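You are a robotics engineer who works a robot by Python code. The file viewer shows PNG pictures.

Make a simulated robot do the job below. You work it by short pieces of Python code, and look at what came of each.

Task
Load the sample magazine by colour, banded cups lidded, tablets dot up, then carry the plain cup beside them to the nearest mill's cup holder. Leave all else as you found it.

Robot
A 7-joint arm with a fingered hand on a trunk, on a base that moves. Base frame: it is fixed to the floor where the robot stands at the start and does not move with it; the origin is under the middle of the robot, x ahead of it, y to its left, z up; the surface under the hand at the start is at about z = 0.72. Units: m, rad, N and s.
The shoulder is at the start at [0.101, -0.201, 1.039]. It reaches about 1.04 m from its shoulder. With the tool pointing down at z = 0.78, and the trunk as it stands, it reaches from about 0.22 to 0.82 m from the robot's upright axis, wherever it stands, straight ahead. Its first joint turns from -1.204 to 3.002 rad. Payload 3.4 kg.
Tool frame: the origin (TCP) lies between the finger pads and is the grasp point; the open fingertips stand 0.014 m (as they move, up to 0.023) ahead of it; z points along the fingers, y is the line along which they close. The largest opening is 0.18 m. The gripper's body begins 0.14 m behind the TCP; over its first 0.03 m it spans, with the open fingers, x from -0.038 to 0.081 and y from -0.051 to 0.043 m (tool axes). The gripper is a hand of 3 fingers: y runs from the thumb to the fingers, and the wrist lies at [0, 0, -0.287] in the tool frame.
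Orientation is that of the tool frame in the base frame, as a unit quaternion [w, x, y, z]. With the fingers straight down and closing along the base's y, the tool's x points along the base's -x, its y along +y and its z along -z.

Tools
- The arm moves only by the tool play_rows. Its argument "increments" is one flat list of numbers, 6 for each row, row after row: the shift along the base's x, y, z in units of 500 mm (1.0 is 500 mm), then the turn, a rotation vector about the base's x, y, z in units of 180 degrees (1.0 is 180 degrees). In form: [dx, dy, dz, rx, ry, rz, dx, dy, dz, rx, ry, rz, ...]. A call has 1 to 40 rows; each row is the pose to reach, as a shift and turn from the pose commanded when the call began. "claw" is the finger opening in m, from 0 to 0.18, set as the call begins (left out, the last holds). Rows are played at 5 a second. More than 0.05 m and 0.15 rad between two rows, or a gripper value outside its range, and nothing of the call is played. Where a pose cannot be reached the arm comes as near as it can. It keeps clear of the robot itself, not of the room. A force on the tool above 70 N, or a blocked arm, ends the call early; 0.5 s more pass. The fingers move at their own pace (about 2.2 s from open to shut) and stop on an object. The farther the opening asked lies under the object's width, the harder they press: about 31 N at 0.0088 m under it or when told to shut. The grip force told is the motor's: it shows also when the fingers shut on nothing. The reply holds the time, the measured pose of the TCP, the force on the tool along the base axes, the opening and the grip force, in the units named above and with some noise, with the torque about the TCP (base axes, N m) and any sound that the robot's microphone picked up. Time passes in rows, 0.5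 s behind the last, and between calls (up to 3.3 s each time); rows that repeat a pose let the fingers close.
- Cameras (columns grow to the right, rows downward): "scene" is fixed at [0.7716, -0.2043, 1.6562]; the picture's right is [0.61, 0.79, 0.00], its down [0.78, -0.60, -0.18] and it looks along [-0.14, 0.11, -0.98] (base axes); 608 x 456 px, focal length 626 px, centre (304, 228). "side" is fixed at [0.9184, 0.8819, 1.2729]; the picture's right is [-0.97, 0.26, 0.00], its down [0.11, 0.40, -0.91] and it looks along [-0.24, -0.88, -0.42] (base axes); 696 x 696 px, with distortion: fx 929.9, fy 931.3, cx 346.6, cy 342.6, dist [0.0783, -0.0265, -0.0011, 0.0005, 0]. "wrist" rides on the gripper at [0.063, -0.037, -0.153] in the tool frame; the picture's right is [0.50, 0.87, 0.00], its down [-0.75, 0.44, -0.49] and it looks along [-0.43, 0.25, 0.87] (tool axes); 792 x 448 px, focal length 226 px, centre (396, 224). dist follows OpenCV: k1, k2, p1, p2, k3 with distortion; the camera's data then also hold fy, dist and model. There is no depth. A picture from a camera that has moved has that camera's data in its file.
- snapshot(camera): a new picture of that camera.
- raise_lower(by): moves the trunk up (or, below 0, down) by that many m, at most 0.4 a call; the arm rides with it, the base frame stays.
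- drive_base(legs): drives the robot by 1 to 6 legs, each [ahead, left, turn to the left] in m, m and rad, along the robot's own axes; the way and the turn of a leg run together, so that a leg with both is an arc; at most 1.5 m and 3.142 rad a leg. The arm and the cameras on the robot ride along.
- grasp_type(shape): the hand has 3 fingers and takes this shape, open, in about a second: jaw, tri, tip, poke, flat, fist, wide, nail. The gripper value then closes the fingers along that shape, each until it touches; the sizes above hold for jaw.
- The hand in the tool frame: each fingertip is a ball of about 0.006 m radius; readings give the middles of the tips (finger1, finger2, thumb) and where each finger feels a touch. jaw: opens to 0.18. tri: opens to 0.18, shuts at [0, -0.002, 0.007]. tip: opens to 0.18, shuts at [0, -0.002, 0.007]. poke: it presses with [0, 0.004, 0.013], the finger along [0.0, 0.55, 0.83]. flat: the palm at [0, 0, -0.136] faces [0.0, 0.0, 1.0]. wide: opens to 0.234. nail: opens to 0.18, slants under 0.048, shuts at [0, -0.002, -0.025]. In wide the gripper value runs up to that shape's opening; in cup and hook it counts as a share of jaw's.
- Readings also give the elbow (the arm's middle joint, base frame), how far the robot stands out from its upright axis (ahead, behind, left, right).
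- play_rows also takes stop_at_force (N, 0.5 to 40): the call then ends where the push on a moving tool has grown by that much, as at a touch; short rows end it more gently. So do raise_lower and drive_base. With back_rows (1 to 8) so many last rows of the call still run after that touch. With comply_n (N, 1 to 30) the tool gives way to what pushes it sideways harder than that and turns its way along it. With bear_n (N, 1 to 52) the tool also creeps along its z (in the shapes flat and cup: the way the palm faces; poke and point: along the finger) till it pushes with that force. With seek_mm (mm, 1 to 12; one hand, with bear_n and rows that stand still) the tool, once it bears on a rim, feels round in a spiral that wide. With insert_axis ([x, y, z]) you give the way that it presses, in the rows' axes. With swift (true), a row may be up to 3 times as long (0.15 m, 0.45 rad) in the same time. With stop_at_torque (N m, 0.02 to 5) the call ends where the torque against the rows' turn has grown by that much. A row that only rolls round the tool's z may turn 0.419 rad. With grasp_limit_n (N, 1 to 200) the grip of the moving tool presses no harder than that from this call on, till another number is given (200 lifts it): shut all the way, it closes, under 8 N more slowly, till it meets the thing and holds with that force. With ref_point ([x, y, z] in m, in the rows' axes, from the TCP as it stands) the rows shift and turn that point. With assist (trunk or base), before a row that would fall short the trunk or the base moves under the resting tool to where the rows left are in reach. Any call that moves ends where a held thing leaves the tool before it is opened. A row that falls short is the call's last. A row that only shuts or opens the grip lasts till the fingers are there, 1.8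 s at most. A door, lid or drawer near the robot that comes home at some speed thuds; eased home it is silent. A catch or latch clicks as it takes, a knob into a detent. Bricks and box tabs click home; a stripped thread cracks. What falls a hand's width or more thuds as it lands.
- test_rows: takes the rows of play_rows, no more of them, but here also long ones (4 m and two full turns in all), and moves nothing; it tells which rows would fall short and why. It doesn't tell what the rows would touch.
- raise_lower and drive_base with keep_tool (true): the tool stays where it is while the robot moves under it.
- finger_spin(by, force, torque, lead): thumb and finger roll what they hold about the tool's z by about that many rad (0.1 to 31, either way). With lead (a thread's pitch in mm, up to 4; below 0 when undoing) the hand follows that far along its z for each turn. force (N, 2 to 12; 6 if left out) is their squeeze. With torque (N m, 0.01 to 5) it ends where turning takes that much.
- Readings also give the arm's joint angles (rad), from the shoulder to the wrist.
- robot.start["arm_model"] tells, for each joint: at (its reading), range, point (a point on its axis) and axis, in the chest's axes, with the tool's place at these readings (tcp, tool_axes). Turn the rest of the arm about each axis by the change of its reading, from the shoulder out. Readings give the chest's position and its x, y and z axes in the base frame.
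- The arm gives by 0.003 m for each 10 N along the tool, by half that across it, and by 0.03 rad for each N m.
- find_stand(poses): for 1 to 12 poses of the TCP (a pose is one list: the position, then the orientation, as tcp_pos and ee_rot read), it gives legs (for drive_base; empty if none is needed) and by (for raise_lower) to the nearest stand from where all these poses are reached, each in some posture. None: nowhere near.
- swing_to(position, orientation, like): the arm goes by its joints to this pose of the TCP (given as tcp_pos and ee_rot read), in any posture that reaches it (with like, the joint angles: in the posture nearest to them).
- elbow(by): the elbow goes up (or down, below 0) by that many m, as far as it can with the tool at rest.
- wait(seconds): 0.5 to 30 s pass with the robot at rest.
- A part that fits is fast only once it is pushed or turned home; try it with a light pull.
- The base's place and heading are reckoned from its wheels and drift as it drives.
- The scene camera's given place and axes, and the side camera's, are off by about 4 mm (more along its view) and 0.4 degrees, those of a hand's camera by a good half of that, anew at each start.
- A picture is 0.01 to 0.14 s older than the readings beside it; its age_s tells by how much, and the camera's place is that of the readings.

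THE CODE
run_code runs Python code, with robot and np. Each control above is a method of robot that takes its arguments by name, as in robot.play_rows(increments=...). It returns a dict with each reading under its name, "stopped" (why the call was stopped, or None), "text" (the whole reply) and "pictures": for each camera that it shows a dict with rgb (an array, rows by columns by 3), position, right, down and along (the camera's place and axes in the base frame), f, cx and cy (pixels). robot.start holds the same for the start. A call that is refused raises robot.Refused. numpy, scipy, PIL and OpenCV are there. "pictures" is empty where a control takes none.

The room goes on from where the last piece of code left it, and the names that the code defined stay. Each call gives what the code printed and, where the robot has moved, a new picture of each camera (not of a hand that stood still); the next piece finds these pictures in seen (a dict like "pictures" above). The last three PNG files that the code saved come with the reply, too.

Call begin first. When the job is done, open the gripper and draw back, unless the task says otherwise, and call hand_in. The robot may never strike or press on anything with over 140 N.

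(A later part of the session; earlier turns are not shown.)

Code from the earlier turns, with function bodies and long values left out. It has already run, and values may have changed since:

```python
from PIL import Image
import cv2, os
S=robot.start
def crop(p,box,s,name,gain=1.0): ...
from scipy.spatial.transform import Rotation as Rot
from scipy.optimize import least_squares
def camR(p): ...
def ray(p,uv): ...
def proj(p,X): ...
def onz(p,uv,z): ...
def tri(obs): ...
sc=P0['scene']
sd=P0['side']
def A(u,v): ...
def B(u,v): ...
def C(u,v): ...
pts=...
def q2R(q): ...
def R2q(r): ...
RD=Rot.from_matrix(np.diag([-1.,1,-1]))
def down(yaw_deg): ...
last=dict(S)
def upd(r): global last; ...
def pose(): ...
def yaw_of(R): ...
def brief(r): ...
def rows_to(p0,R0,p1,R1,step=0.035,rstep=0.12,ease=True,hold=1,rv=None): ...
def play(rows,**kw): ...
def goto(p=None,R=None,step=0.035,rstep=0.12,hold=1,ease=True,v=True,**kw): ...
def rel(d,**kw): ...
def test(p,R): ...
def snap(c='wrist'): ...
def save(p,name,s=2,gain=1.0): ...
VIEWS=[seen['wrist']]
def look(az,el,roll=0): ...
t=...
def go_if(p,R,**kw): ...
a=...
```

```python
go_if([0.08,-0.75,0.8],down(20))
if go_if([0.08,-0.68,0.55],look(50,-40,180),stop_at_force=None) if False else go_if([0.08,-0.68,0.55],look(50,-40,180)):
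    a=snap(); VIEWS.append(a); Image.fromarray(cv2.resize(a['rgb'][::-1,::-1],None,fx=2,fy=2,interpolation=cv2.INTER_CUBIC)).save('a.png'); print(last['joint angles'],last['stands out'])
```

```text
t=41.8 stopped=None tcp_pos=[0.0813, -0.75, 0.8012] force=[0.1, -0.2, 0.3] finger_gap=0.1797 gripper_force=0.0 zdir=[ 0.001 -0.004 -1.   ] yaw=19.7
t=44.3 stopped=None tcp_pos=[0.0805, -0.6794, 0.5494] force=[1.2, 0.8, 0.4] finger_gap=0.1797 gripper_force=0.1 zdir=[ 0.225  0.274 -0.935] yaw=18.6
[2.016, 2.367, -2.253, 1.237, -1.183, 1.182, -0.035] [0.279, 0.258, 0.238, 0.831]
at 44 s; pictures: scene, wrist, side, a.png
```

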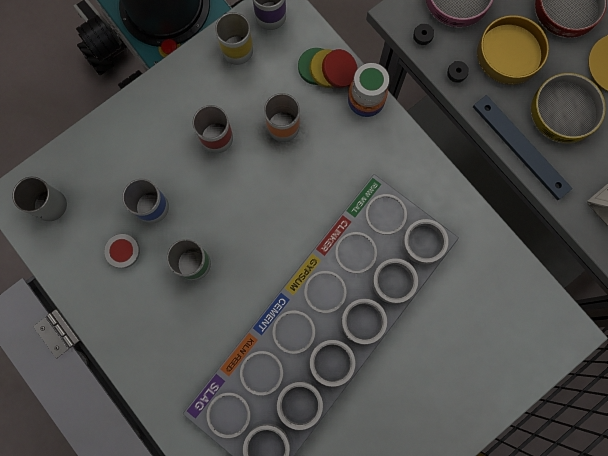

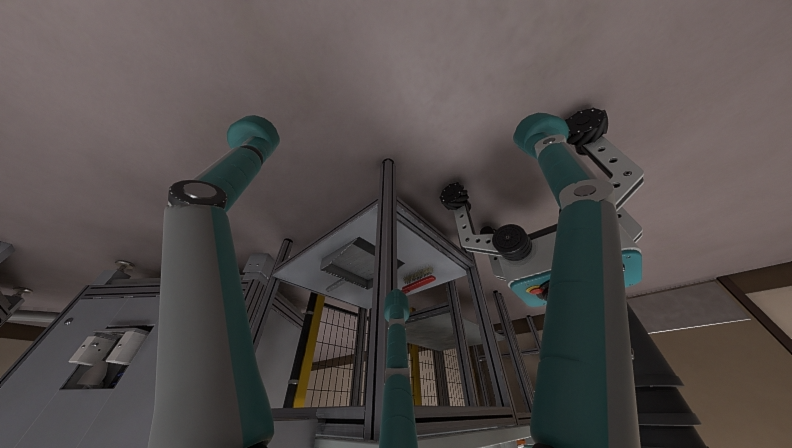

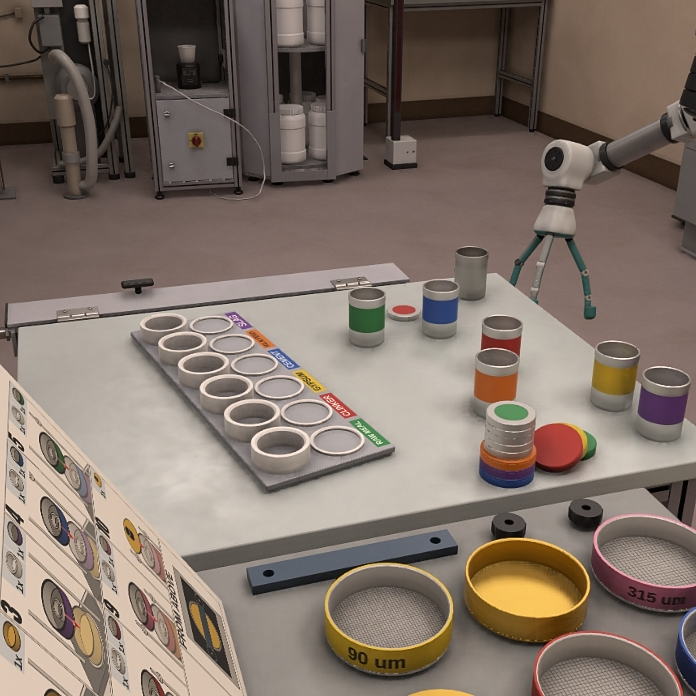

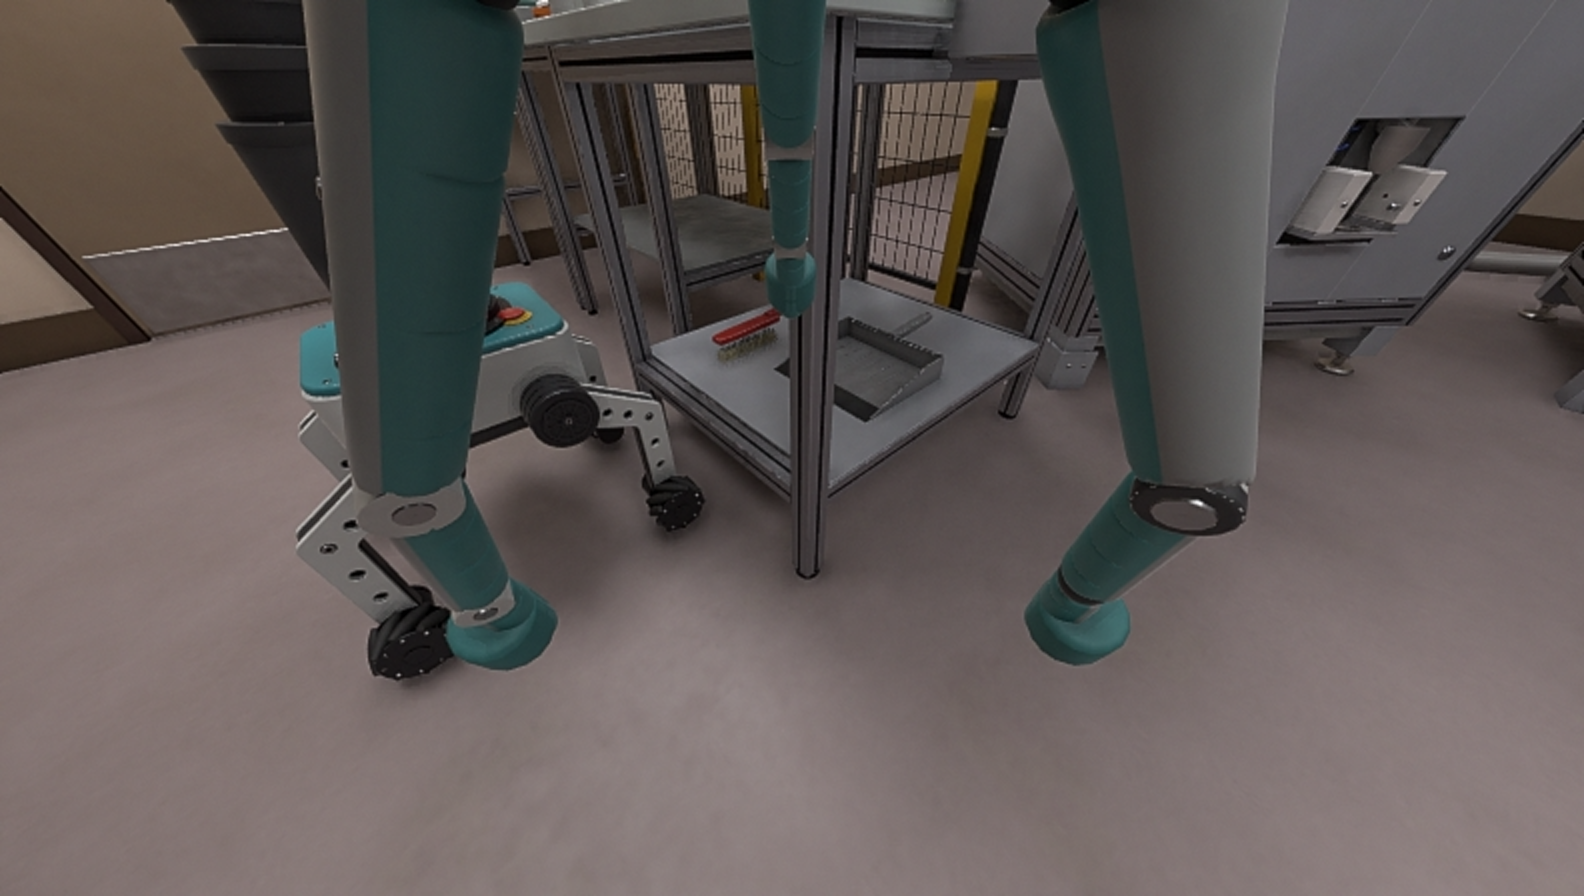

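```python
a=VIEWS[-1]
def U(u,v): return (791-((u+.5)/2-.5),447-((v+.5)/2-.5))
print('leg FR',onz(a,U(808,577),0),'leg BR',onz(a,U(1008,418),0),'wheel',onz(a,U(678,530),0), onz(a,U(405,680),0))
go_if([0.08,-0.72,0.85],down(20))
TR=[]
def rec(r): TR.append((r['trunk travel left (down, up)'],r['chest position'],r['chest axes'])); print(TR[-1],r['tcp_pos'],r['stands out'],r['stopped'])
rec(last)
for by in (-0.05,-0.05,-0.05,0.25,0.1,-0.2):
    rec(upd(robot.raise_lower(by=by)))
```

```text
leg FR [ 0.3104 -0.4441  0.    ] leg BR [ 0.9947 -0.4185  0.    ] wheel [ 0.1899 -0.2101  0.    ] [-0.2433 -0.2043  0.    ]
t=46.9 stopped=None tcp_pos=[0.0793, -0.7212, 0.8509] force=[0.7, 0.0, 0.4] finger_gap=0.1797 gripper_force=0.1 zdir=[ 0.003 -0.004 -1.   ] yaw=20.0
([-0.173, 0.369], [0.0708, -0.0082, 1.0676], [[0.9726, 0.0014, -0.2324], [0.0, 1.0, 0.0062], [0.2324, -0.006, 0.9726]]) [0.0793, -0.7212, 0.8509] [0.277, 0.258, 0.238, 0.82] None
([-0.123, 0.419], [0.0976, -0.0063, 1.0178], [[0.947, 0.0019, -0.3213], [0.0, 1.0, 0.006], [0.3213, -0.0057, 0.9469]]) [0.0808, -0.7197, 0.8012] [0.357, 0.257, 0.238, 0.82] None
([-0.073, 0.469], [0.1269, -0.0052, 0.966], [[0.9088, 0.0024, -0.4172], [0.0001, 1.0, 0.006], [0.4172, -0.0055, 0.9088]]) [0.0798, -0.7196, 0.7496] [0.443, 0.257, 0.238, 0.82] None
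([-0.023, 0.519], [0.1558, -0.0054, 0.9167], [[0.8584, 0.0031, -0.513], [0.0, 1.0, 0.0061], [0.513, -0.0052, 0.8584]]) [0.079, -0.7217, 0.6993] [0.53, 0.256, 0.238, 0.82] None
([-0.273, 0.269], [0.0292, -0.0084, 1.1677], [[0.9952, 0.0007, -0.0979], [0.0, 1.0, 0.0064], [0.0979, -0.0064, 0.9952]]) [0.0789, -0.7223, 0.9481] [0.259, 0.266, 0.238, 0.821] None
([-0.373, 0.169], [0.0074, -0.008, 1.2678], [[0.9997, 0.0002, -0.0242], [0.0, 1.0, 0.0066], [0.0242, -0.0066, 0.9997]]) [0.0802, -0.7213, 1.0493] [0.258, 0.258, 0.238, 0.821] None
([-0.173, 0.369], [0.0724, -0.0067, 1.068], [[0.9723, 0.0018, -0.2337], [-0.0003, 1.0, 0.0064], [0.2337, -0.0061, 0.9723]]) [0.0816, -0.7207, 0.8505] [0.28, 0.257, 0.238, 0.82] None
at 59 s; pictures: scene, wrist, side
```

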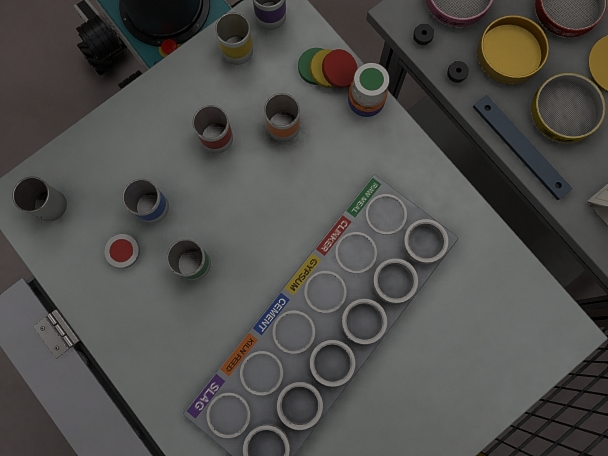

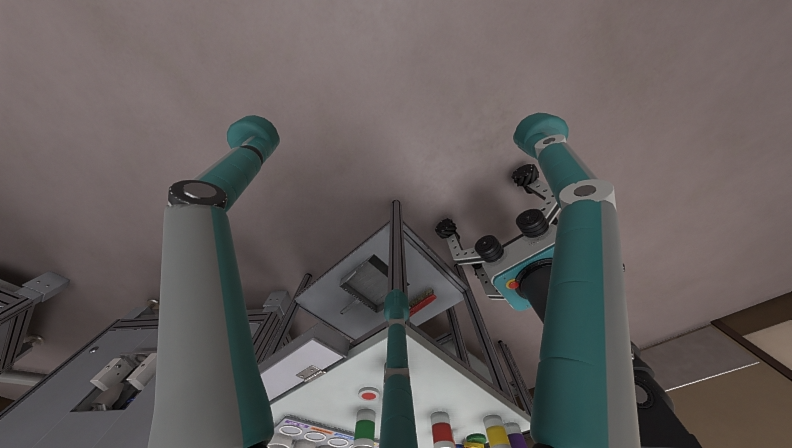

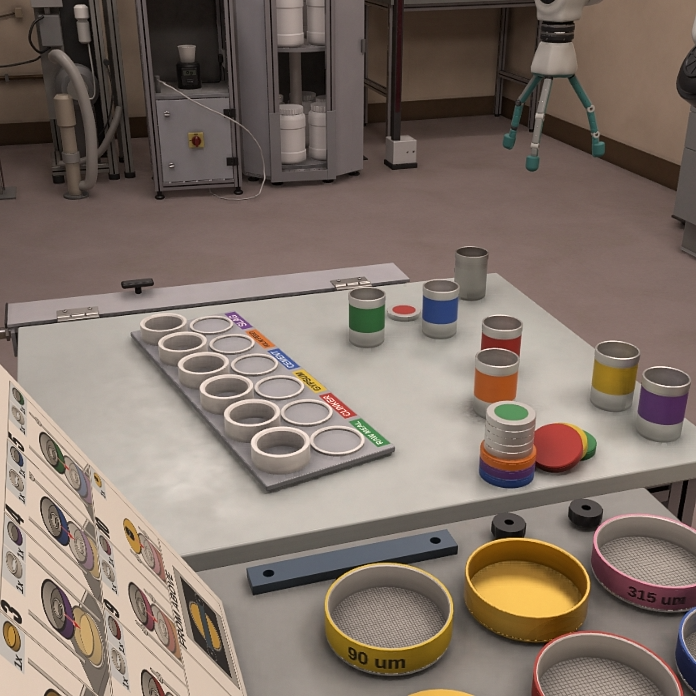

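```python
AM=S['arm_model']; Q0=np.array(AM['at']); RNG=np.array(AM['range']); PT=np.array(AM['point']); AX=np.array(AM['axis']); AX/=np.linalg.norm(AX,axis=1)[:,None]
TCP0=np.array(AM['tcp']); TA0=np.array(AM['tool_axes']).T
def rod(a,t):
    K=np.array([[0,-a[2],a[1]],[a[2],0,-a[0]],[-a[1],a[0],0]]); return np.eye(3)+np.sin(t)*K+(1-np.cos(t))*K@K
def fk(q,full=False):
    R=np.eye(3);t=np.zeros(3);pts=[];axs=[]
    for i in range(7):
        pts.append(R@PT[i]+t);axs.append(R@AX[i])
        Ri=rod(AX[i],q[i]-Q0[i]); t=t+R@(PT[i]-Ri@PT[i]); R=R@Ri
    if full: return R@TCP0+t,R@TA0,np.array(pts),np.array(axs)
    return R@TCP0+t,R@TA0
p_,R_=fk(last['joint angles']); CA=np.array(last['chest axes']).T
print(CA@p_+last['chest position'],last['tcp_pos'])
tz=[0.8937,0.9167,0.966,1.0178,1.043,1.068,1.1677,1.2678,1.437]; tx=[0.168,0.1558,0.1269,0.0976,0.0862,0.0716,0.0292,0.0074,0.0]; tp=[0.59,0.539,0.430,0.327,0.280,0.235,0.098,0.024,0.0]
def chest(bx,by,h,cz):
    Rz=rod([0,0,1],h); return np.array([bx,by,0])+Rz@np.array([np.interp(cz,tz,tx),-0.004,cz]), Rz@rod([0,1,0],np.interp(cz,tz,tp))
def ikm(p,R,ch,q0s,freeyaw=True):
    c,CR=ch; pl=CR.T@(np.array(p)-c); Rl=CR.T@R.as_matrix()
    best=(-9,None)
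    for q in q0s:
        q=np.array(q,float)
        for it in range(120):
            pp,RR,pts,axs=fk(q,True)
            J=np.r_[np.cross(axs,pp-pts).T,axs.T*0.3]
            er=np.cross(RR[:,2],Rl[:,2]) if freeyaw else Rot.from_matrix(Rl@RR.T).as_rotvec()
            e=np.r_[pl-pp,er*0.3]
            if freeyaw: J[:,6]=0
            Jp=J.T@np.linalg.inv(J@J.T+1e-4*np.eye(6))
            if freeyaw:
                Pz=np.eye(6); Pz[3:,3:]-=np.outer(RR[:,2],RR[:,2]); J=Pz@J; Jp=J.T@np.linalg.inv(J@J.T+1e-4*np.eye(6))
            g=np.exp(-(q-RNG[:,0])/0.15)-np.exp(-(RNG[:,1]-q)/0.15)
            dq=Jp@e+(np.eye(7)-Jp@J)@np.clip(g*0.15,-.05,.05)*(it<100)
            q=q+dq*min(1,0.3/np.abs(dq).max())
        if np.linalg.norm(e)<2e-3:
            m=np.minimum(q-RNG[:,0],RNG[:,1]-q)[:6].min()
            if m>best[0]: best=(m,q)
    return best
TG={'green':(0.582,-0.264),'blue':(0.473,-0.263),'red':(0.443,-0.121),'yellow':(0.346,-0.009),'purple':(0.35,0.06),'stack':(0.532,0.103),'redtab':(0.5,-0.337),'pG':(0.763,0.025),'pP':(0.854,-0.334)}
seeds=[Q0,[2.0,2.0,-2.0,1.3,-1.2,1.3,0]]
for st in [(0.025,0,0,1.043),(0.025,0,0,0.95),(0.04,-0.3,np.pi/2,1.1),(0.04,-0.3,np.pi/2,1.25),(0.04,-0.45,np.pi/2,1.2),(0.04,-0.2,np.pi/2,1.25),(0.0,-0.3,np.pi/2,1.2)]:
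    ch=chest(*st); print(st,{k:[round(ikm([*v,z],RD,ch,seeds)[0],2) for z in (0.76,0.89)] for k,v in TG.items()})
```

```text
[ 0.0772 -0.7163  0.8548] [0.0816, -0.7207, 0.8505]
(0.025, 0, 0, 1.043) {'green': [np.float64(0.51), np.float64(0.35)], 'blue': [np.float64(0.37), np.float64(0.28)], 'red': [np.float64(0.29), np.float64(0.36)], 'yellow': [np.float64(0.19), np.float64(0.26)], 'purple': [np.float64(0.34), np.float64(0.41)], 'stack': [np.float64(0.58), np.float64(0.49)], 'redtab': [np.float64(0.44), np.float64(0.22)], 'pG': [np.float64(0.53), np.float64(0.38)], 'pP': [np.float64(0.17), -9]}
(0.025, 0, 0, 0.95) {'green': [np.float64(0.33), np.float64(0.15)], 'blue': [np.float64(0.26), np.float64(0.05)], 'red': [np.float64(0.19), np.float64(0.26)], 'yellow': [np.float64(0.13), np.float64(0.31)], 'purple': [np.float64(0.29), np.float64(0.39)], 'stack': [np.float64(0.49), np.float64(0.37)], 'redtab': [np.float64(0.21), np.float64(-0.05)], 'pG': [np.float64(0.43), np.float64(0.3)], 'pP': [np.float64(0.35), np.float64(0.14)]}
(0.04, -0.3, 1.5707963267948966, 1.1) {'green': [np.float64(-0.11), np.float64(-0.22)], 'blue': [np.float64(-0.16), np.float64(-0.37)], 'red': [np.float64(0.02), np.float64(0.04)], 'yellow': [np.float64(0.06), np.float64(0.08)], 'purple': [np.float64(0.24), np.float64(0.26)], 'stack': [np.float64(0.64), np.float64(0.32)], 'redtab': [np.float64(-0.33), np.float64(-0.58)], 'pG': [np.float64(0.71), np.float64(0.45)], 'pP': [np.float64(0.22), np.float64(0.18)]}
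(0.04, -0.3, 1.5707963267948966, 1.25) {'green': [np.float64(0.38), np.float64(0.05)], 'blue': [np.float64(0.21), np.float64(0.04)], 'red': [np.float64(0.27), np.float64(0.11)], 'yellow': [np.float64(0.34), np.float64(0.19)], 'purple': [np.float64(0.53), np.float64(0.39)], 'stack': [np.float64(0.89), np.float64(0.63)], 'redtab': [np.float64(0.28), np.float64(-0.15)], 'pG': [np.float64(0.85), np.float64(0.7)], 'pP': [np.float64(0.33), np.float64(0.28)]}
(0.04, -0.45, 1.5707963267948966, 1.2) {'green': [np.float64(0.52), np.float64(0.35)], 'blue': [np.float64(0.25), np.float64(0.15)], 'red': [np.float64(0.47), np.float64(0.38)], 'yellow': [np.float64(0.62), np.float64(0.56)], 'purple': [np.float64(0.62), np.float64(0.59)], 'stack': [np.float64(0.62), np.float64(0.57)], 'redtab': [np.float64(0.24), np.float64(0.11)], 'pG': [np.float64(0.65), np.float64(0.54)], 'pP': [np.float64(0.51), np.float64(0.49)]}
(0.04, -0.2, 1.5707963267948966, 1.25) {'green': [np.float64(0.29), np.float64(-0.18)], 'blue': [np.float64(0.21), np.float64(-0.19)], 'red': [np.float64(0.15), np.float64(-0.02)], 'yellow': [np.float64(0.12), np.float64(-0.06)], 'purple': [np.float64(0.27), np.float64(0.11)], 'stack': [np.float64(0.68), np.float64(0.55)], 'redtab': [np.float64(0.16), np.float64(-0.4)], 'pG': [np.float64(0.65), np.float64(0.62)], 'pP': [np.float64(0.23), np.float64(0.17)]}
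(0.0, -0.3, 1.5707963267948966, 1.2) {'green': [np.float64(0.26), np.float64(-0.04)], 'blue': [np.float64(0.25), np.float64(-0.15)], 'red': [np.float64(0.26), np.float64(0.16)], 'yellow': [np.float64(0.29), np.float64(0.19)], 'purple': [np.float64(0.47), np.float64(0.38)], 'stack': [np.float64(0.82), np.float64(0.53)], 'redtab': [np.float64(0.23), np.float64(-0.34)], 'pG': [np.float64(0.88), np.float64(0.57)], 'pP': [np.float64(0.39), np.float64(0.35)]}
at 59 s; pictures: none, as the robot has not moved
```

```python
def clear(bx,by,h):
    Rz=rod([0,0,1],h)[:2,:2]; pts=[]
    for t in np.linspace(-1,1,21):
        pts+= [(0.258*t,0.238),(0.258*t,-0.238),(0.258,0.238*t),(-0.258,0.238*t)]
    P=np.array(pts)@Rz.T+[bx,by]
    dx=np.maximum(np.maximum(0.30-P[:,0],P[:,0]-1.04),0); dy=np.maximum(np.maximum(-0.46-P[:,1],P[:,1]-0.13),0)
    return np.hypot(dx,dy).min()
res=[]
for hd in (60,75,90):
  for by in (-0.45,-0.52,-0.6):
    h=np.radians(hd); bx=0.2
    while clear(bx,by,h)<0.045: bx-=0.01
    for cz in (1.1,1.2):
        ch=chest(bx,by,h,cz); m={k:min(ikm([*v,z],RD,ch,seeds[:1])[0] for z in (0.74,0.89)) for k,v in TG.items() if k in('blue','redtab','yellow','stack','pG','pP')}
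        print(hd,round(bx,2),by,cz,{k:round(float(x),2) for k,x in m.items()})
```

```text
60 -0.09 -0.45 1.1 {'blue': 0.23, 'yellow': 0.41, 'stack': 0.29, 'redtab': 0.32, 'pG': -9.0, 'pP': -1.42}
60 -0.09 -0.45 1.2 {'blue': 0.42, 'yellow': 0.44, 'stack': -9.0, 'redtab': 0.51, 'pG': -9.0, 'pP': -9.0}
60 -0.09 -0.52 1.1 {'blue': 0.28, 'yellow': 0.4, 'stack': -9.0, 'redtab': 0.22, 'pG': -9.0, 'pP': -9.0}
60 -0.09 -0.52 1.2 {'blue': 0.41, 'yellow': 0.43, 'stack': -9.0, 'redtab': 0.43, 'pG': -9.0, 'pP': -9.0}
60 -0.07 -0.6 1.1 {'blue': 0.34, 'yellow': 0.37, 'stack': -9.0, 'redtab': 0.28, 'pG': -9.0, 'pP': -9.0}
60 -0.07 -0.6 1.2 {'blue': 0.42, 'yellow': 0.41, 'stack': -9.0, 'redtab': 0.41, 'pG': -9.0, 'pP': -9.0}
75 -0.05 -0.45 1.1 {'blue': 0.39, 'yellow': 0.35, 'stack': 0.32, 'redtab': 0.38, 'pG': -9.0, 'pP': 0.22}
75 -0.05 -0.45 1.2 {'blue': 0.45, 'yellow': 0.42, 'stack': 0.4, 'redtab': 0.43, 'pG': -9.0, 'pP': 0.31}
75 -0.05 -0.52 1.1 {'blue': 0.33, 'yellow': 0.38, 'stack': 0.29, 'redtab': 0.46, 'pG': -9.0, 'pP': 0.21}
75 -0.05 -0.52 1.2 {'blue': 0.51, 'yellow': 0.43, 'stack': -9.0, 'redtab': 0.52, 'pG': -9.0, 'pP': -0.68}
75 -0.05 -0.6 1.1 {'blue': 0.22, 'yellow': 0.38, 'stack': -9.0, 'redtab': 0.32, 'pG': -9.0, 'pP': 0.19}
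75 -0.05 -0.6 1.2 {'blue': 0.42, 'yellow': 0.42, 'stack': -9.0, 'redtab': 0.51, 'pG': -9.0, 'pP': -9.0}
90 0.01 -0.45 1.1 {'blue': 0.2, 'yellow': 0.25, 'stack': 0.26, 'redtab': -0.03, 'pG': 0.22, 'pP': 0.45}
90 0.01 -0.45 1.2 {'blue': 0.22, 'yellow': 0.41, 'stack': 0.41, 'redtab': 0.11, 'pG': 0.39, 'pP': 0.35}
90 0.01 -0.52 1.1 {'blue': 0.3, 'yellow': 0.3, 'stack': 0.29, 'redtab': 0.21, 'pG': 0.25, 'pP': 0.46}
90 0.01 -0.52 1.2 {'blue': 0.34, 'yellow': 0.41, 'stack': 0.4, 'redtab': 0.29, 'pG': -9.0, 'pP': 0.52}
90 0.01 -0.6 1.1 {'blue': 0.45, 'yellow': 0.34, 'stack': 0.28, 'redtab': 0.37, 'pG': -9.0, 'pP': 0.4}
90 0.01 -0.6 1.2 {'blue': 0.52, 'yellow': 0.42, 'stack': -9.0, 'redtab': 0.42, 'pG': -9.0, 'pP': 0.55}
at 59 s; pictures: none, as the robot has not moved
```

```python
r=upd(robot.raise_lower(by=0.132)); brief(r)
go_if([0.25,-0.55,1.05],down(60),claw=0.08); print(last['joint angles'],last['stands out'],last['elbow'])
r=upd(robot.drive_base(legs=[[-0.12,-0.42,0],[0,0,np.pi/2]])); brief(r); print(r['robot x, y, heading'])
```

```text
t=61.8 stopped=None tcp_pos=[0.078, -0.7218, 0.9812] force=[0.3, 0.1, 0.4] finger_gap=0.1797 gripper_force=0.1 zdir=[ 0.005 -0.003 -1.   ] yaw=20.0
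t=64.2 stopped=None tcp_pos=[0.2512, -0.5486, 1.0499] force=[-0.6, 0.4, 0.7] finger_gap=0.0795 gripper_force=0.1 zdir=[-0.006 -0.001 -1.   ] yaw=60.0
[0.7, 2.36, -0.871, 1.943, -1.016, 1.312, 0.264] [0.329, 0.257, 0.238, 0.661] [-0.0935, -0.4877, 1.4177]
t=71.7 stopped=None tcp_pos=[0.446, -0.1764, 1.0493] force=[0.9, 0.2, -0.5] finger_gap=0.0795 gripper_force=0.1 zdir=[-0.006 -0.005 -1.   ] yaw=147.8
[-0.1122, -0.4075, 1.535]
at 72 s; pictures: scene, wrist, side
```

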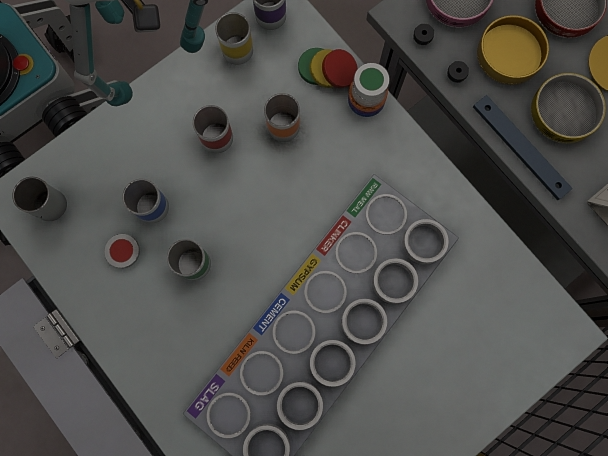

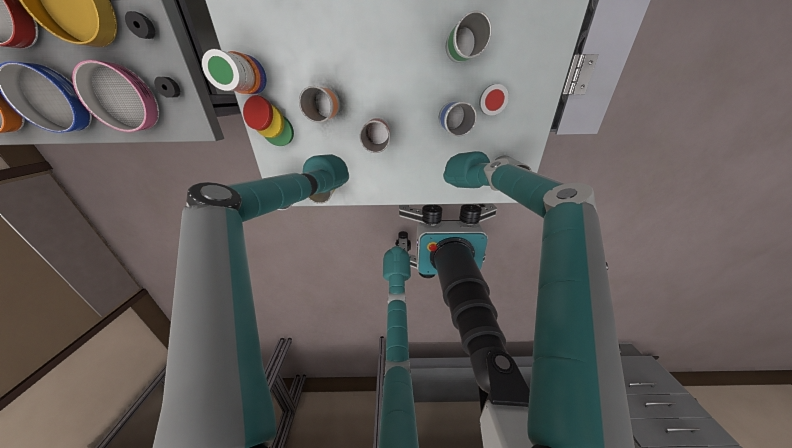

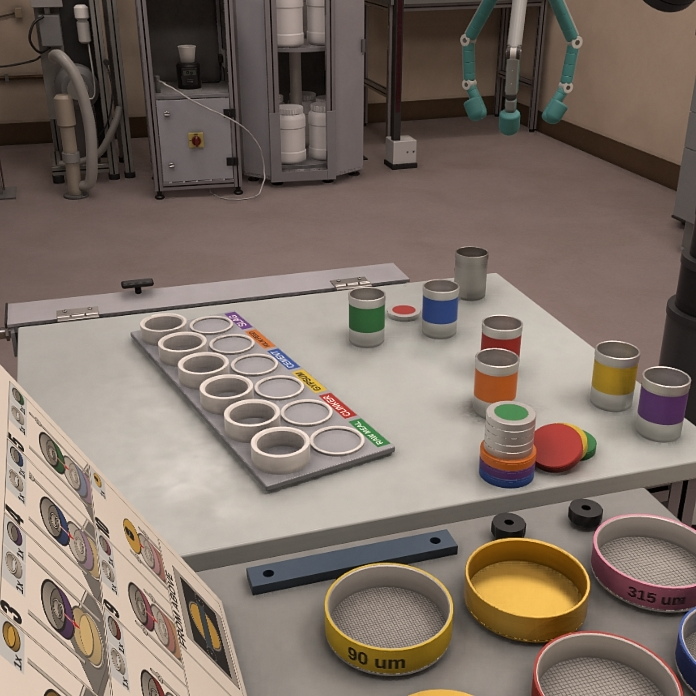

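```python
w=seen['wrist']
print(onz(w,(494.5,99.5),0.7386),onz(w,(220.5,69.5),0.8027),onz(w,(376,136),0.801),onz(w,(473,35),0.801))
r=upd(robot.drive_base(legs=[[0,0,0.035],[-0.01,-0.135,0]],stop_at_force=None) if False else robot.drive_base(legs=[[0,0,0.035],[-0.01,-0.135,0]])); brief(r); print(r['robot x, y, heading'],r['joint angles'],r['elbow'],r['chest position'])
```

```text
[ 0.5055 -0.3578  0.7386] [0.561  0.0736 0.8027] [ 0.461  -0.1453  0.801 ] [ 0.5872 -0.2899  0.801 ]
t=74.3 stopped=None tcp_pos=[0.5551, -0.1667, 1.0571] force=[-1.7, -0.2, -0.2] finger_gap=0.0792 gripper_force=0.1 zdir=[ 0.009 -0.005 -1.   ] yaw=150.1
[0.016, -0.4143, 1.572] [0.698, 2.374, -0.855, 1.963, -1.012, 1.312, 0.281] [0.5023, -0.5153, 1.4208] [0.0202, -0.3954, 1.1995]
at 74 s; pictures: scene, wrist, side
```

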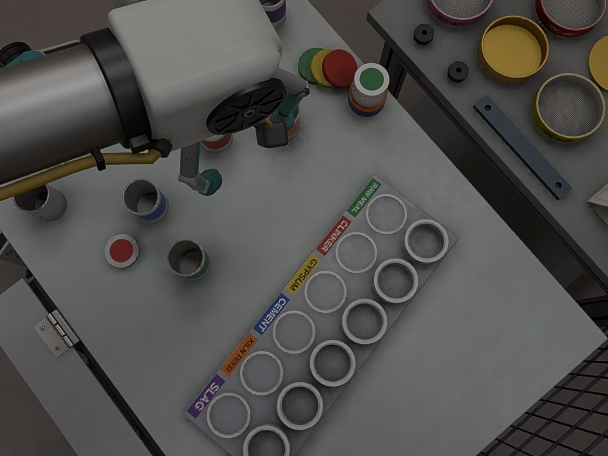

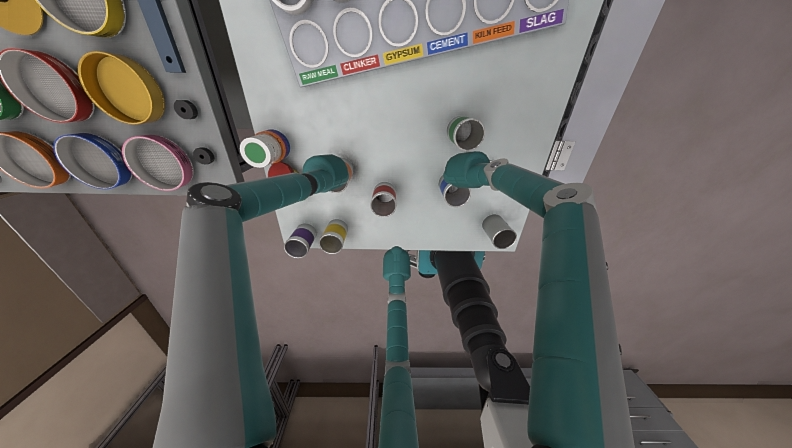

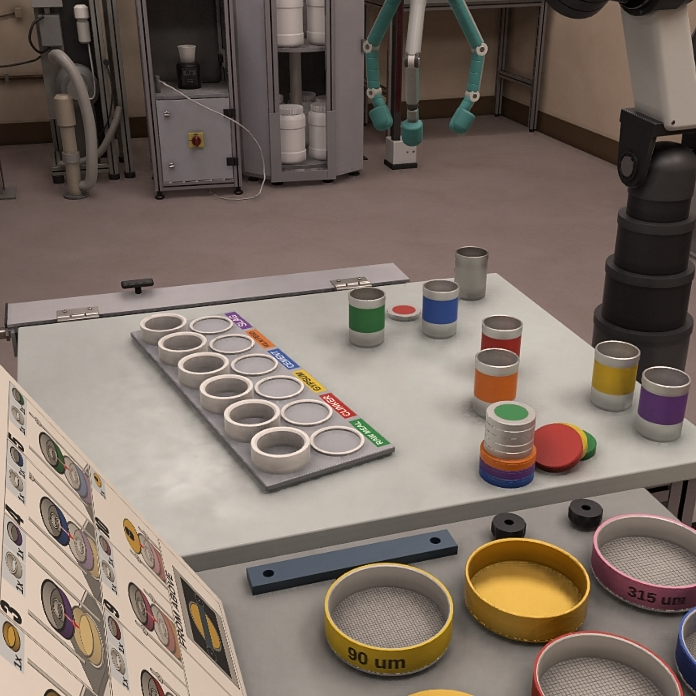

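```python
CAL=[]
def still(n=1):
    return upd(robot.wait(seconds=0.5*n))
def shot(cams=('wrist',)):
    d={}
    for c in cams:
        r=robot.snapshot(camera=c); d[c]=r['pictures'][c]
        if c=='wrist': d['r']={k:v for k,v in r.items() if k!='pictures'}
    d['last']={k:v for k,v in last.items() if k!='pictures'}
    return d
plan=[([0.72,-0.18,0.90],150),([0.72,-0.05,0.88],90),([0.74,-0.28,0.88],30),([0.74,-0.28,0.88],150),([0.72,-0.2,0.88],240),([0.52,-0.28,0.89],240),([0.50,-0.22,0.89],120),([0.48,-0.03,0.90],150),([0.49,0.0,0.90],60)]
for pp,yw in plan:
    if go_if(pp,down(yw),claw=0.18):
        still(); CAL.append(shot(('wrist','side','scene'))); print('   ',last['joint angles'],last['elbow'],last['chest position'])
print(CAL[-1]['r'].keys())
def grid(ims,name,cols=2,s=1):
    ims=[i['rgb'] if isinstance(i,dict) else i for i in ims]
    h=max(i.shape[0] for i in ims);w=max(i.shape[1] for i in ims)
    G=np.zeros((h*int(np.ceil(len(ims)/cols)),w*cols,3),np.uint8)
    for k,i in enumerate(ims): G[(k//cols)*h:(k//cols)*h+i.shape[0],(k%cols)*w:(k%cols)*w+i.shape[1]]=i
    if s!=1: G=cv2.resize(G,None,fx=s,fy=s,interpolation=cv2.INTER_CUBIC)
    Image.fromarray(G).save(name)
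grid([c['wrist'] for c in CAL[:4]],'a.png'); grid([c['wrist'] for c in CAL[4:8]],'b.png')
```

```text
t=77.8 stopped=None tcp_pos=[0.7278, -0.1807, 0.8951] force=[-0.1, -0.8, -0.2] finger_gap=0.1799 gripper_force=0.1 zdir=[-0.006 -0.    -1.   ] yaw=150.0
    [0.733, 2.082, -1.264, 1.515, -1.093, 1.108, -0.087] [0.5654, -0.4702, 1.3286] [0.0274, -0.3947, 1.1978]
t=82.0 stopped=None tcp_pos=[0.7169, -0.0512, 0.8812] force=[-0.6, 0.2, -0.3] finger_gap=0.1799 gripper_force=0.0 zdir=[ 0.    -0.003 -1.   ] yaw=90.2
    [0.428, 1.799, -0.74, 1.304, -1.262, 1.278, 1.134] [0.5972, -0.3774, 1.2657] [0.025, -0.3944, 1.1969]
t=86.1 stopped=None tcp_pos=[0.7411, -0.2796, 0.8824] force=[-0.7, 0.1, -0.4] finger_gap=0.1799 gripper_force=0.1 zdir=[ 0.002  0.001 -1.   ] yaw=30.1
    [0.632, 2.258, -1.503, 1.613, -0.853, 0.873, 1.724] [0.534, -0.4942, 1.3832] [0.0249, -0.3962, 1.1988]
t=91.0 stopped=None tcp_pos=[0.7387, -0.2806, 0.8777] force=[0.5, -0.1, -0.7] finger_gap=0.1799 gripper_force=0.1 zdir=[-0.002  0.001 -1.   ] yaw=149.9
    [0.997, 2.22, -1.546, 1.583, -1.161, 1.089, -0.206] [0.5411, -0.544, 1.323] [0.025, -0.3966, 1.1993]
t=95.2 stopped=None tcp_pos=[0.7191, -0.1991, 0.8799] force=[0.0, 0.2, 0.1] finger_gap=0.1799 gripper_force=0.1 zdir=[-0.003  0.005 -1.   ] yaw=240.0
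    [1.126, 2.068, -1.447, 1.562, -1.321, 1.241, -1.578] [0.5749, -0.5108, 1.2792] [0.0252, -0.3964, 1.1992]
t=97.9 stopped=None tcp_pos=[0.521, -0.2801, 0.889] force=[-0.5, 0.7, 0.5] finger_gap=0.1799 gripper_force=0.2 zdir=[-0.     0.004 -1.   ] yaw=239.9
    [1.114, 2.4, -1.478, 2.265, -1.449, 1.121, -1.187] [0.5002, -0.6034, 1.3308] [0.0223, -0.3979, 1.1997]
t=103.2 stopped=None tcp_pos=[0.4987, -0.2201, 0.8906] force=[0.7, -0.2, -0.5] finger_gap=0.1799 gripper_force=0.1 zdir=[ 0.001  0.002 -1.   ] yaw=119.9
    [0.899, 2.244, -1.279, 2.255, -1.415, 1.056, 1.086] [0.5385, -0.5317, 1.3477] [0.0232, -0.3968, 1.1999]
t=105.8 stopped=None tcp_pos=[0.4814, -0.0297, 0.8972] force=[-0.3, -0.5, -0.3] finger_gap=0.1799 gripper_force=0.1 zdir=[ 0.  0. -1.] yaw=150.1
    [0.826, 1.641, -0.822, 1.899, -1.55, 1.496, 0.798] [0.6042, -0.3637, 1.2142] [0.0237, -0.3949, 1.1992]
t=109.8 stopped=None tcp_pos=[0.4894, 0.0009, 0.9001] force=[-0.8, 0.0, 0.3] finger_gap=0.1799 gripper_force=0.1 zdir=[-0.002 -0.004 -1.   ] yaw=60.3
    [0.824, 1.541, -0.75, 1.794, -1.593, 1.583, 2.332] [0.6005, -0.3385, 1.19] [0.0237, -0.3947, 1.1992]
dict_keys(['stopped', 'text', 'taken'])
at 110 s; pictures: scene, wrist, side, a.png, b.png
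```

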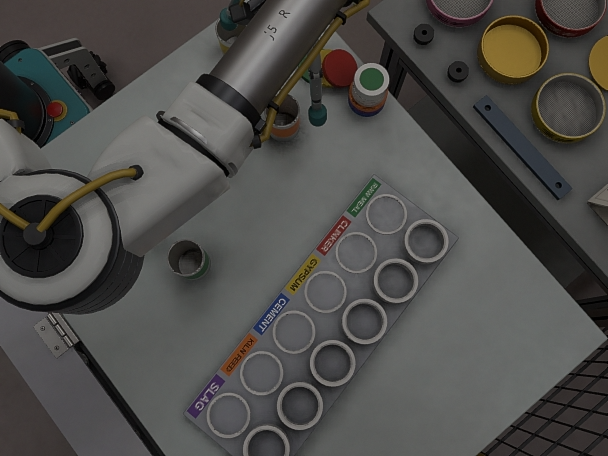

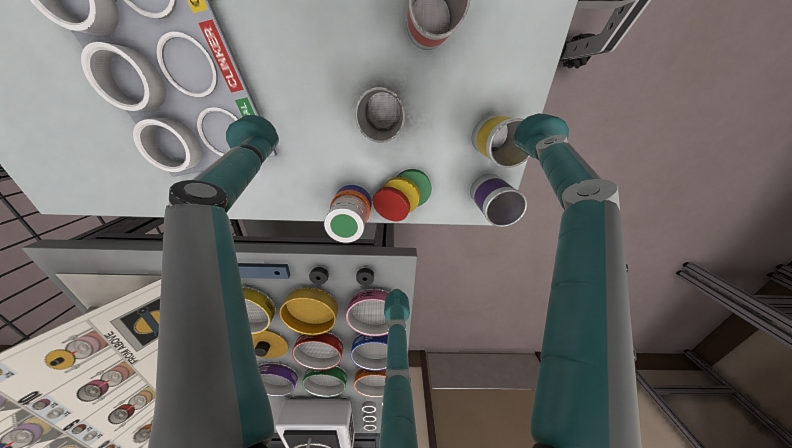

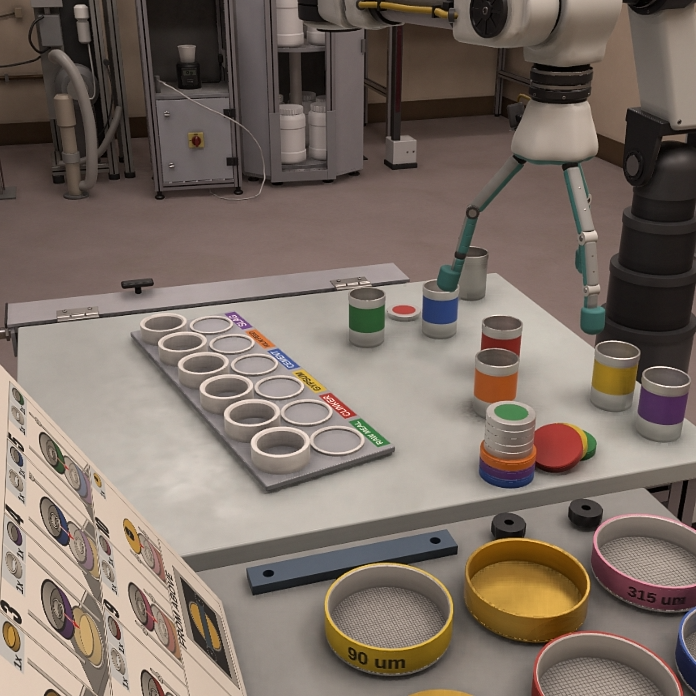

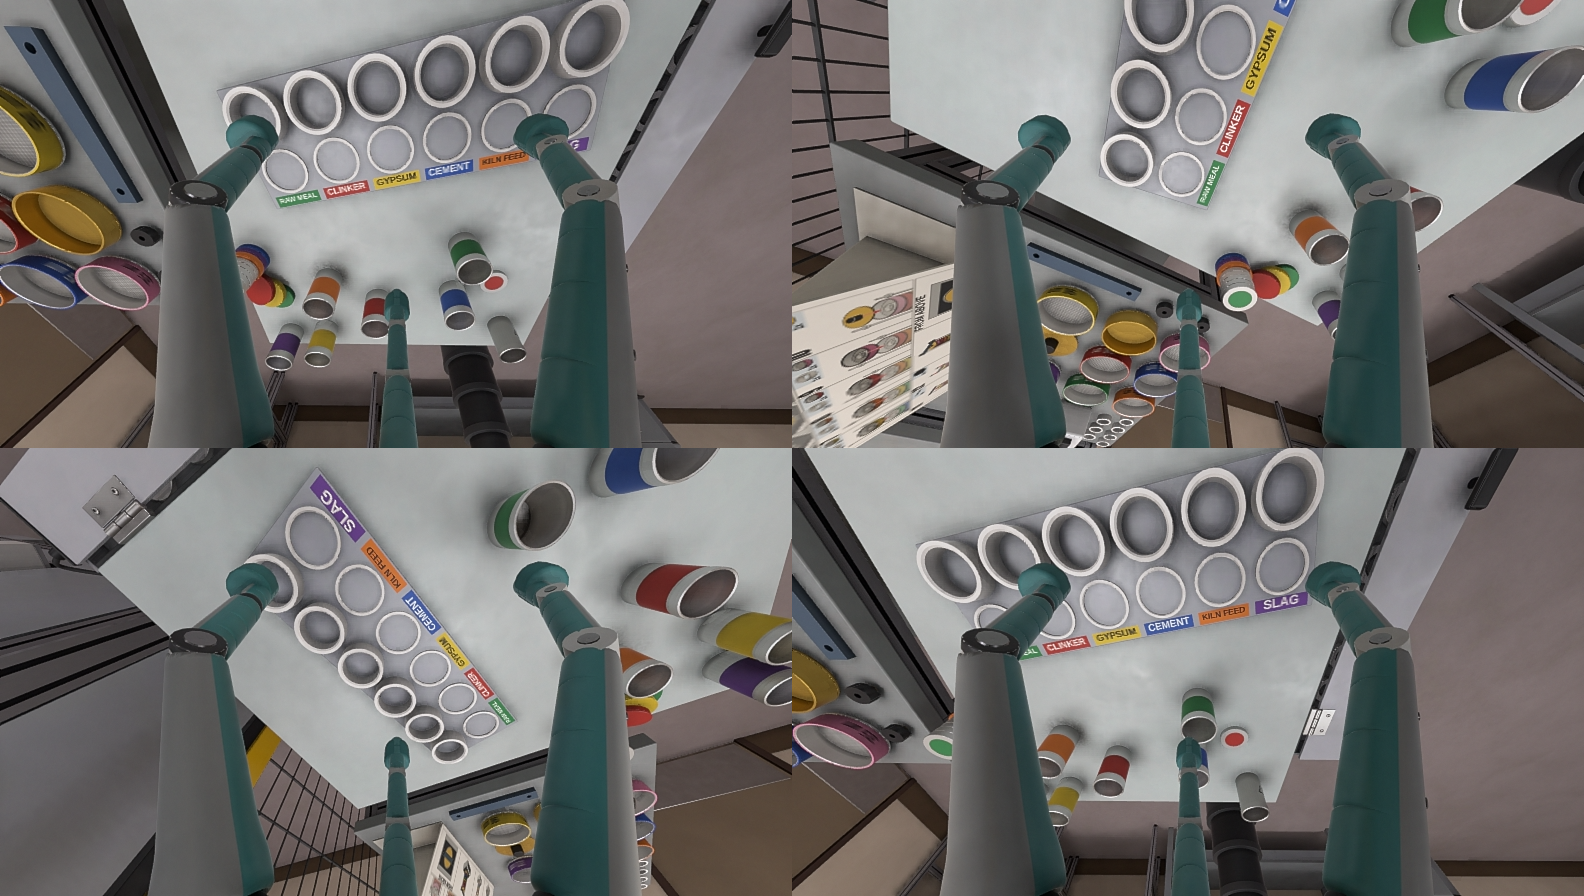

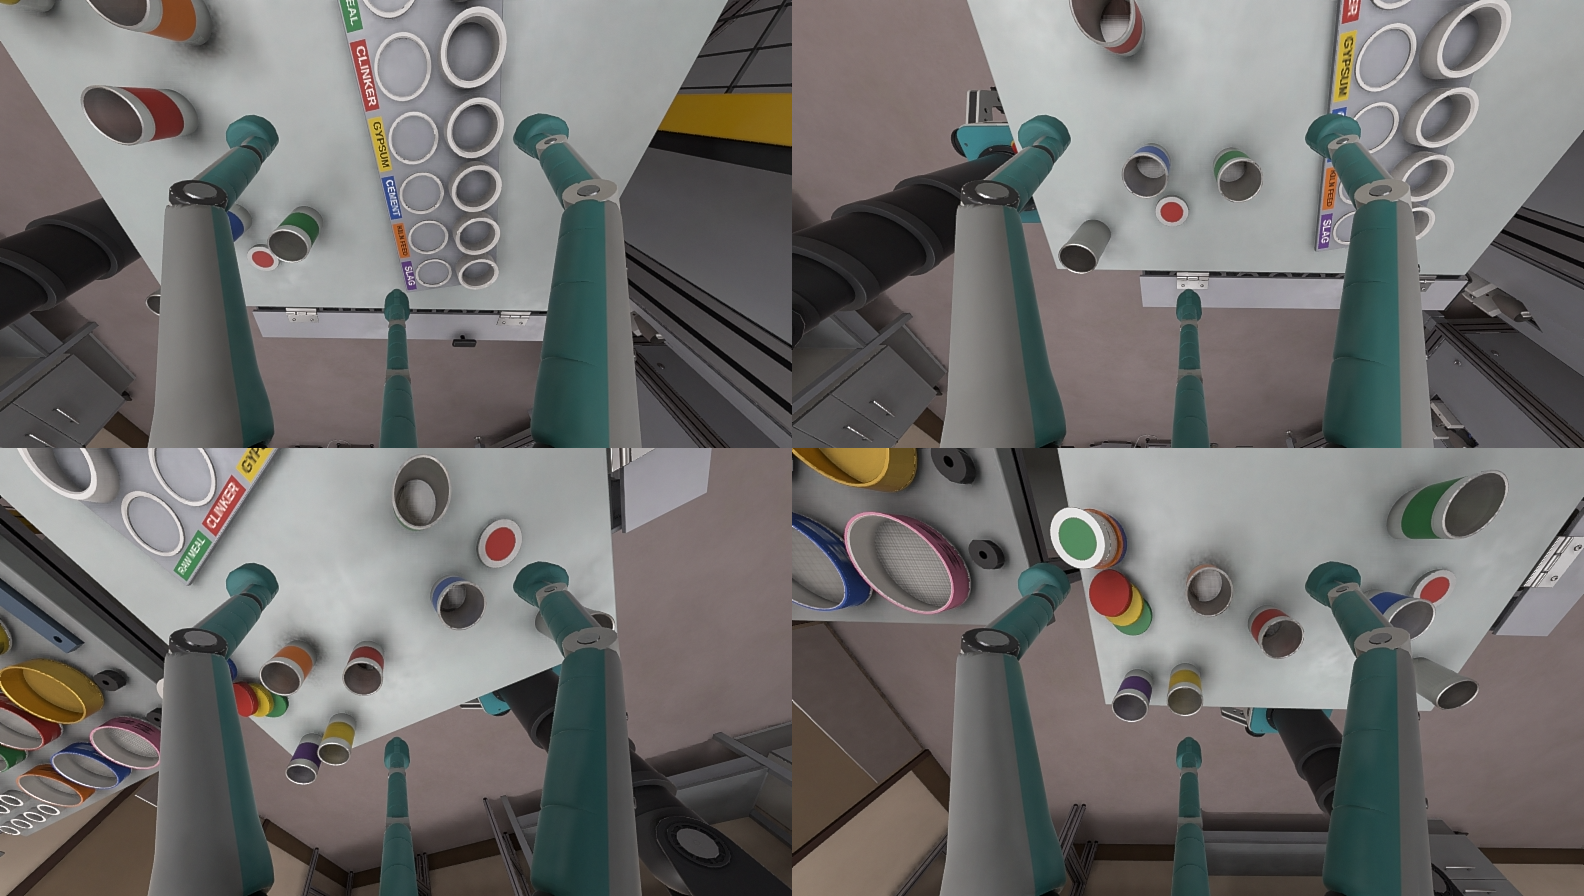

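```python
from scipy.ndimage import map_coordinates, gaussian_filter1d
import copy
ROOM={k:tri([(sc,a),(sd,b)])[0] for k,(a,b) in pts.items() if b is not None}
ROOM['purple']=onz(sd,B(1386,587),0.801)
man=[(3,'redtab',(1234.5-792,739-448)),(3,'tP',(1282-792,566-448)),(3,'tB',(1160-792,591-448)),(6,'redtab',(500,543-448)),(6,'tG',(153,524-448)),(7,'greentab',(1078-792,539-448)),(8,'greentab',(343.5,226)),(8,'orange',(380,114)),(2,'tP',(312,536-448)),(1,'tG',(1181-792,174))]
src=np.array([ROOM[k] for i,k,uv in man]); dst=np.array([onz(CAL[i]['wrist'],uv,ROOM[k][2]) for i,k,uv in man])
def T2(x,P): return np.array(P)@rod([0,0,1],x[0]).T+[x[1],x[2],0]
x2=least_squares(lambda x:(T2(x,src)-dst)[:,:2].ravel(),[0,0,0]).x; print(x2,np.round((T2(x2,src)-dst)[:,:2]*1000,1).tolist())
OBJ={k:T2(x2,v) for k,v in ROOM.items()}
def movecam(p,Rm,t):
    q=dict(p); q['position']=Rm@np.array(p['position'])+t
    for k in('right','down','along'): q[k]=Rm@np.array(p[k])
    return q
def adj(p,d):
    "camera-frame correction: rotvec d[:3], shift d[3:6]"
    M=camR(p).T; q=dict(p); q['position']=np.array(p['position'])+M@d[3:6]; M=M@Rot.from_rotvec(d[:3]).as_matrix()
    q['right'],q['down'],q['along']=M.T
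    return q
def rays(p,UV):
    UV=np.atleast_2d(np.array(UV,float))
    if 'dist' in p:
        K=np.array([[p['f'],0,p['cx']],[0,p['fy'],p['cy']],[0,0,1]])
        xy=cv2.undistortPoints(UV[:,None,:],K,np.array(p['dist'],float))[:,0]
    else: xy=(UV-[p['cx'],p['cy']])/p['f']
    return np.c_[xy,np.ones(len(xy))]@camR(p)
def onzs(p,UV,z):
    d=rays(p,UV);o=np.array(p['position']); return o+d*((z-o[2])/d[:,2])[:,None]
def circ(c,r,n=48,nrm=None):
    a=np.linspace(0,2*np.pi,n,endpoint=False); P=np.c_[np.cos(a),np.sin(a),0*a]*r
    if nrm is not None:
        ax=np.cross([0,0,1],nrm); s=np.linalg.norm(ax)
        if s>1e-9: P=P@rod(ax/s,np.arctan2(s,nrm[2])).T
    return np.array(c)+P
FM=np.zeros((448,792),np.uint8)
for poly in ([(145,448),(160,200),(168,178),(200,172),(226,145),(222,120),(250,108),(282,122),(282,155),(262,165),(236,212),(262,370),(278,448)],[(525,448),(550,230),(555,190),(535,165),(510,150),(510,118),(545,108),(574,120),(574,145),(592,172),(622,182),(622,205),(645,448)],[(376,448),(380,290),(397,283),(414,292),(420,448)]):
    cv2.fillPoly(FM,[np.array(poly)],1)
def detect(p,c,r,mode='ridge',w=0.004,n=48,mask=None,thr=6,nrm=None,sig=None):
    im=p['rgb'].astype(np.float32)
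    g=im.mean(2) if mode in('ridge','in','out') else im.max(2)-im.min(2)
    rs=np.linspace(r-w-0.004,r+w+0.004,81); dr=rs[1]-rs[0]
    P=np.stack([circ(c,x,n,nrm) for x in rs],1); UV=proj(p,P.reshape(-1,3)).reshape(n,81,2)
    if ((np.array(c)-p['position'])@p['along'])<0.03: return np.zeros((0,2))
    H,W=g.shape; out=[]
    for i in range(n):
        uv=UV[i]
        if uv.min()<1 or uv[:,0].max()>W-2 or uv[:,1].max()>H-2: continue
        if mask is not None and mask[uv[:,1].astype(int),uv[:,0].astype(int)].any(): continue
        pr=map_coordinates(g,[uv[:,1],uv[:,0]],order=1)
        ppx=80/np.linalg.norm(uv[-1]-uv[0])
        if mode=='ridge': s=gaussian_filter1d(pr,max(0.5*ppx,(sig or 0.0006)/dr),mode='nearest')-gaussian_filter1d(pr,max(1.6*ppx,3*(sig or 0.0006)/dr),mode='nearest')
        else: s=gaussian_filter1d(pr,0.6*ppx,order=1,mode='nearest')*ppx*(1 if mode in('out','satout') else -1)
        ok=np.abs(rs-r)<=w; j=np.argmax(np.where(ok,s,-1e9))
        if s[j]>thr and ok[j-1] and ok[j+1]: out.append(uv[j])
    return np.array(out).reshape(-1,2)
def draw(p,circles,s=2,ptsl=(),box=None,gain=1):
    im=p['rgb']; x0,y0,x1,y1=box or (0,0,im.shape[1],im.shape[0])
    im=cv2.resize(np.clip(im[y0:y1,x0:x1]*float(gain),0,255).astype(np.uint8),None,fx=s,fy=s,interpolation=cv2.INTER_CUBIC)
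    f=lambda uv:(uv-[x0,y0]+.5)*s-.5
    for cc in circles:
        if ((np.array(cc[0])-p['position'])@p['along'])<0.02: continue
        uv=f(proj(p,circ(cc[0],cc[1],40,cc[2] if len(cc)>2 else None)))
        for u in uv:
            if np.abs(u).max()<1e4: cv2.circle(im,(int(u[0]*16),int(u[1]*16)),16,(255,0,255),-1,cv2.LINE_AA,4)
    for P in ptsl:
        for u in f(np.array(P).reshape(-1,2)): cv2.circle(im,(int(u[0]*16),int(u[1]*16)),16,(0,255,0),-1,cv2.LINE_AA,4)
    return im
COL='GRYBOP'; CUPS=['green','red','yellow','blue','orange','purple']
OBJ['pP']=2*OBJ['pO']-OBJ['pB']
FEAT={**{'t'+k:('ring','ridge') for k in COL},**{k:('cup','ridge') for k in CUPS},'redtab':('dot','sat'),'greentab':('dot','sat')}
RAD={'ring':0.0298,'cup':0.023,'dot':0.017}
CAMS=[c['wrist'] for c in CAL]+[movecam(sc,rod([0,0,1],x2[0]),[x2[1],x2[2],0]),movecam(sd,rod([0,0,1],x2[0]),[x2[1],x2[2],0])]
grid([draw(CAMS[i],[(OBJ[k],RAD[t]) for k,(t,m) in FEAT.items()],1) for i in (0,1,2,4,6,8)],'a.png')
```

```text
[-0.0533  0.0203  0.0002] [[-4.7, -2.6], [-0.3, -3.6], [-2.2, -1.9], [-0.1, -1.7], [-0.3, 1.0], [-0.6, -1.9], [1.4, 2.3], [2.5, 2.5], [5.4, 3.8], [-1.0, 2.1]]
at 110 s; pictures: a.png
```

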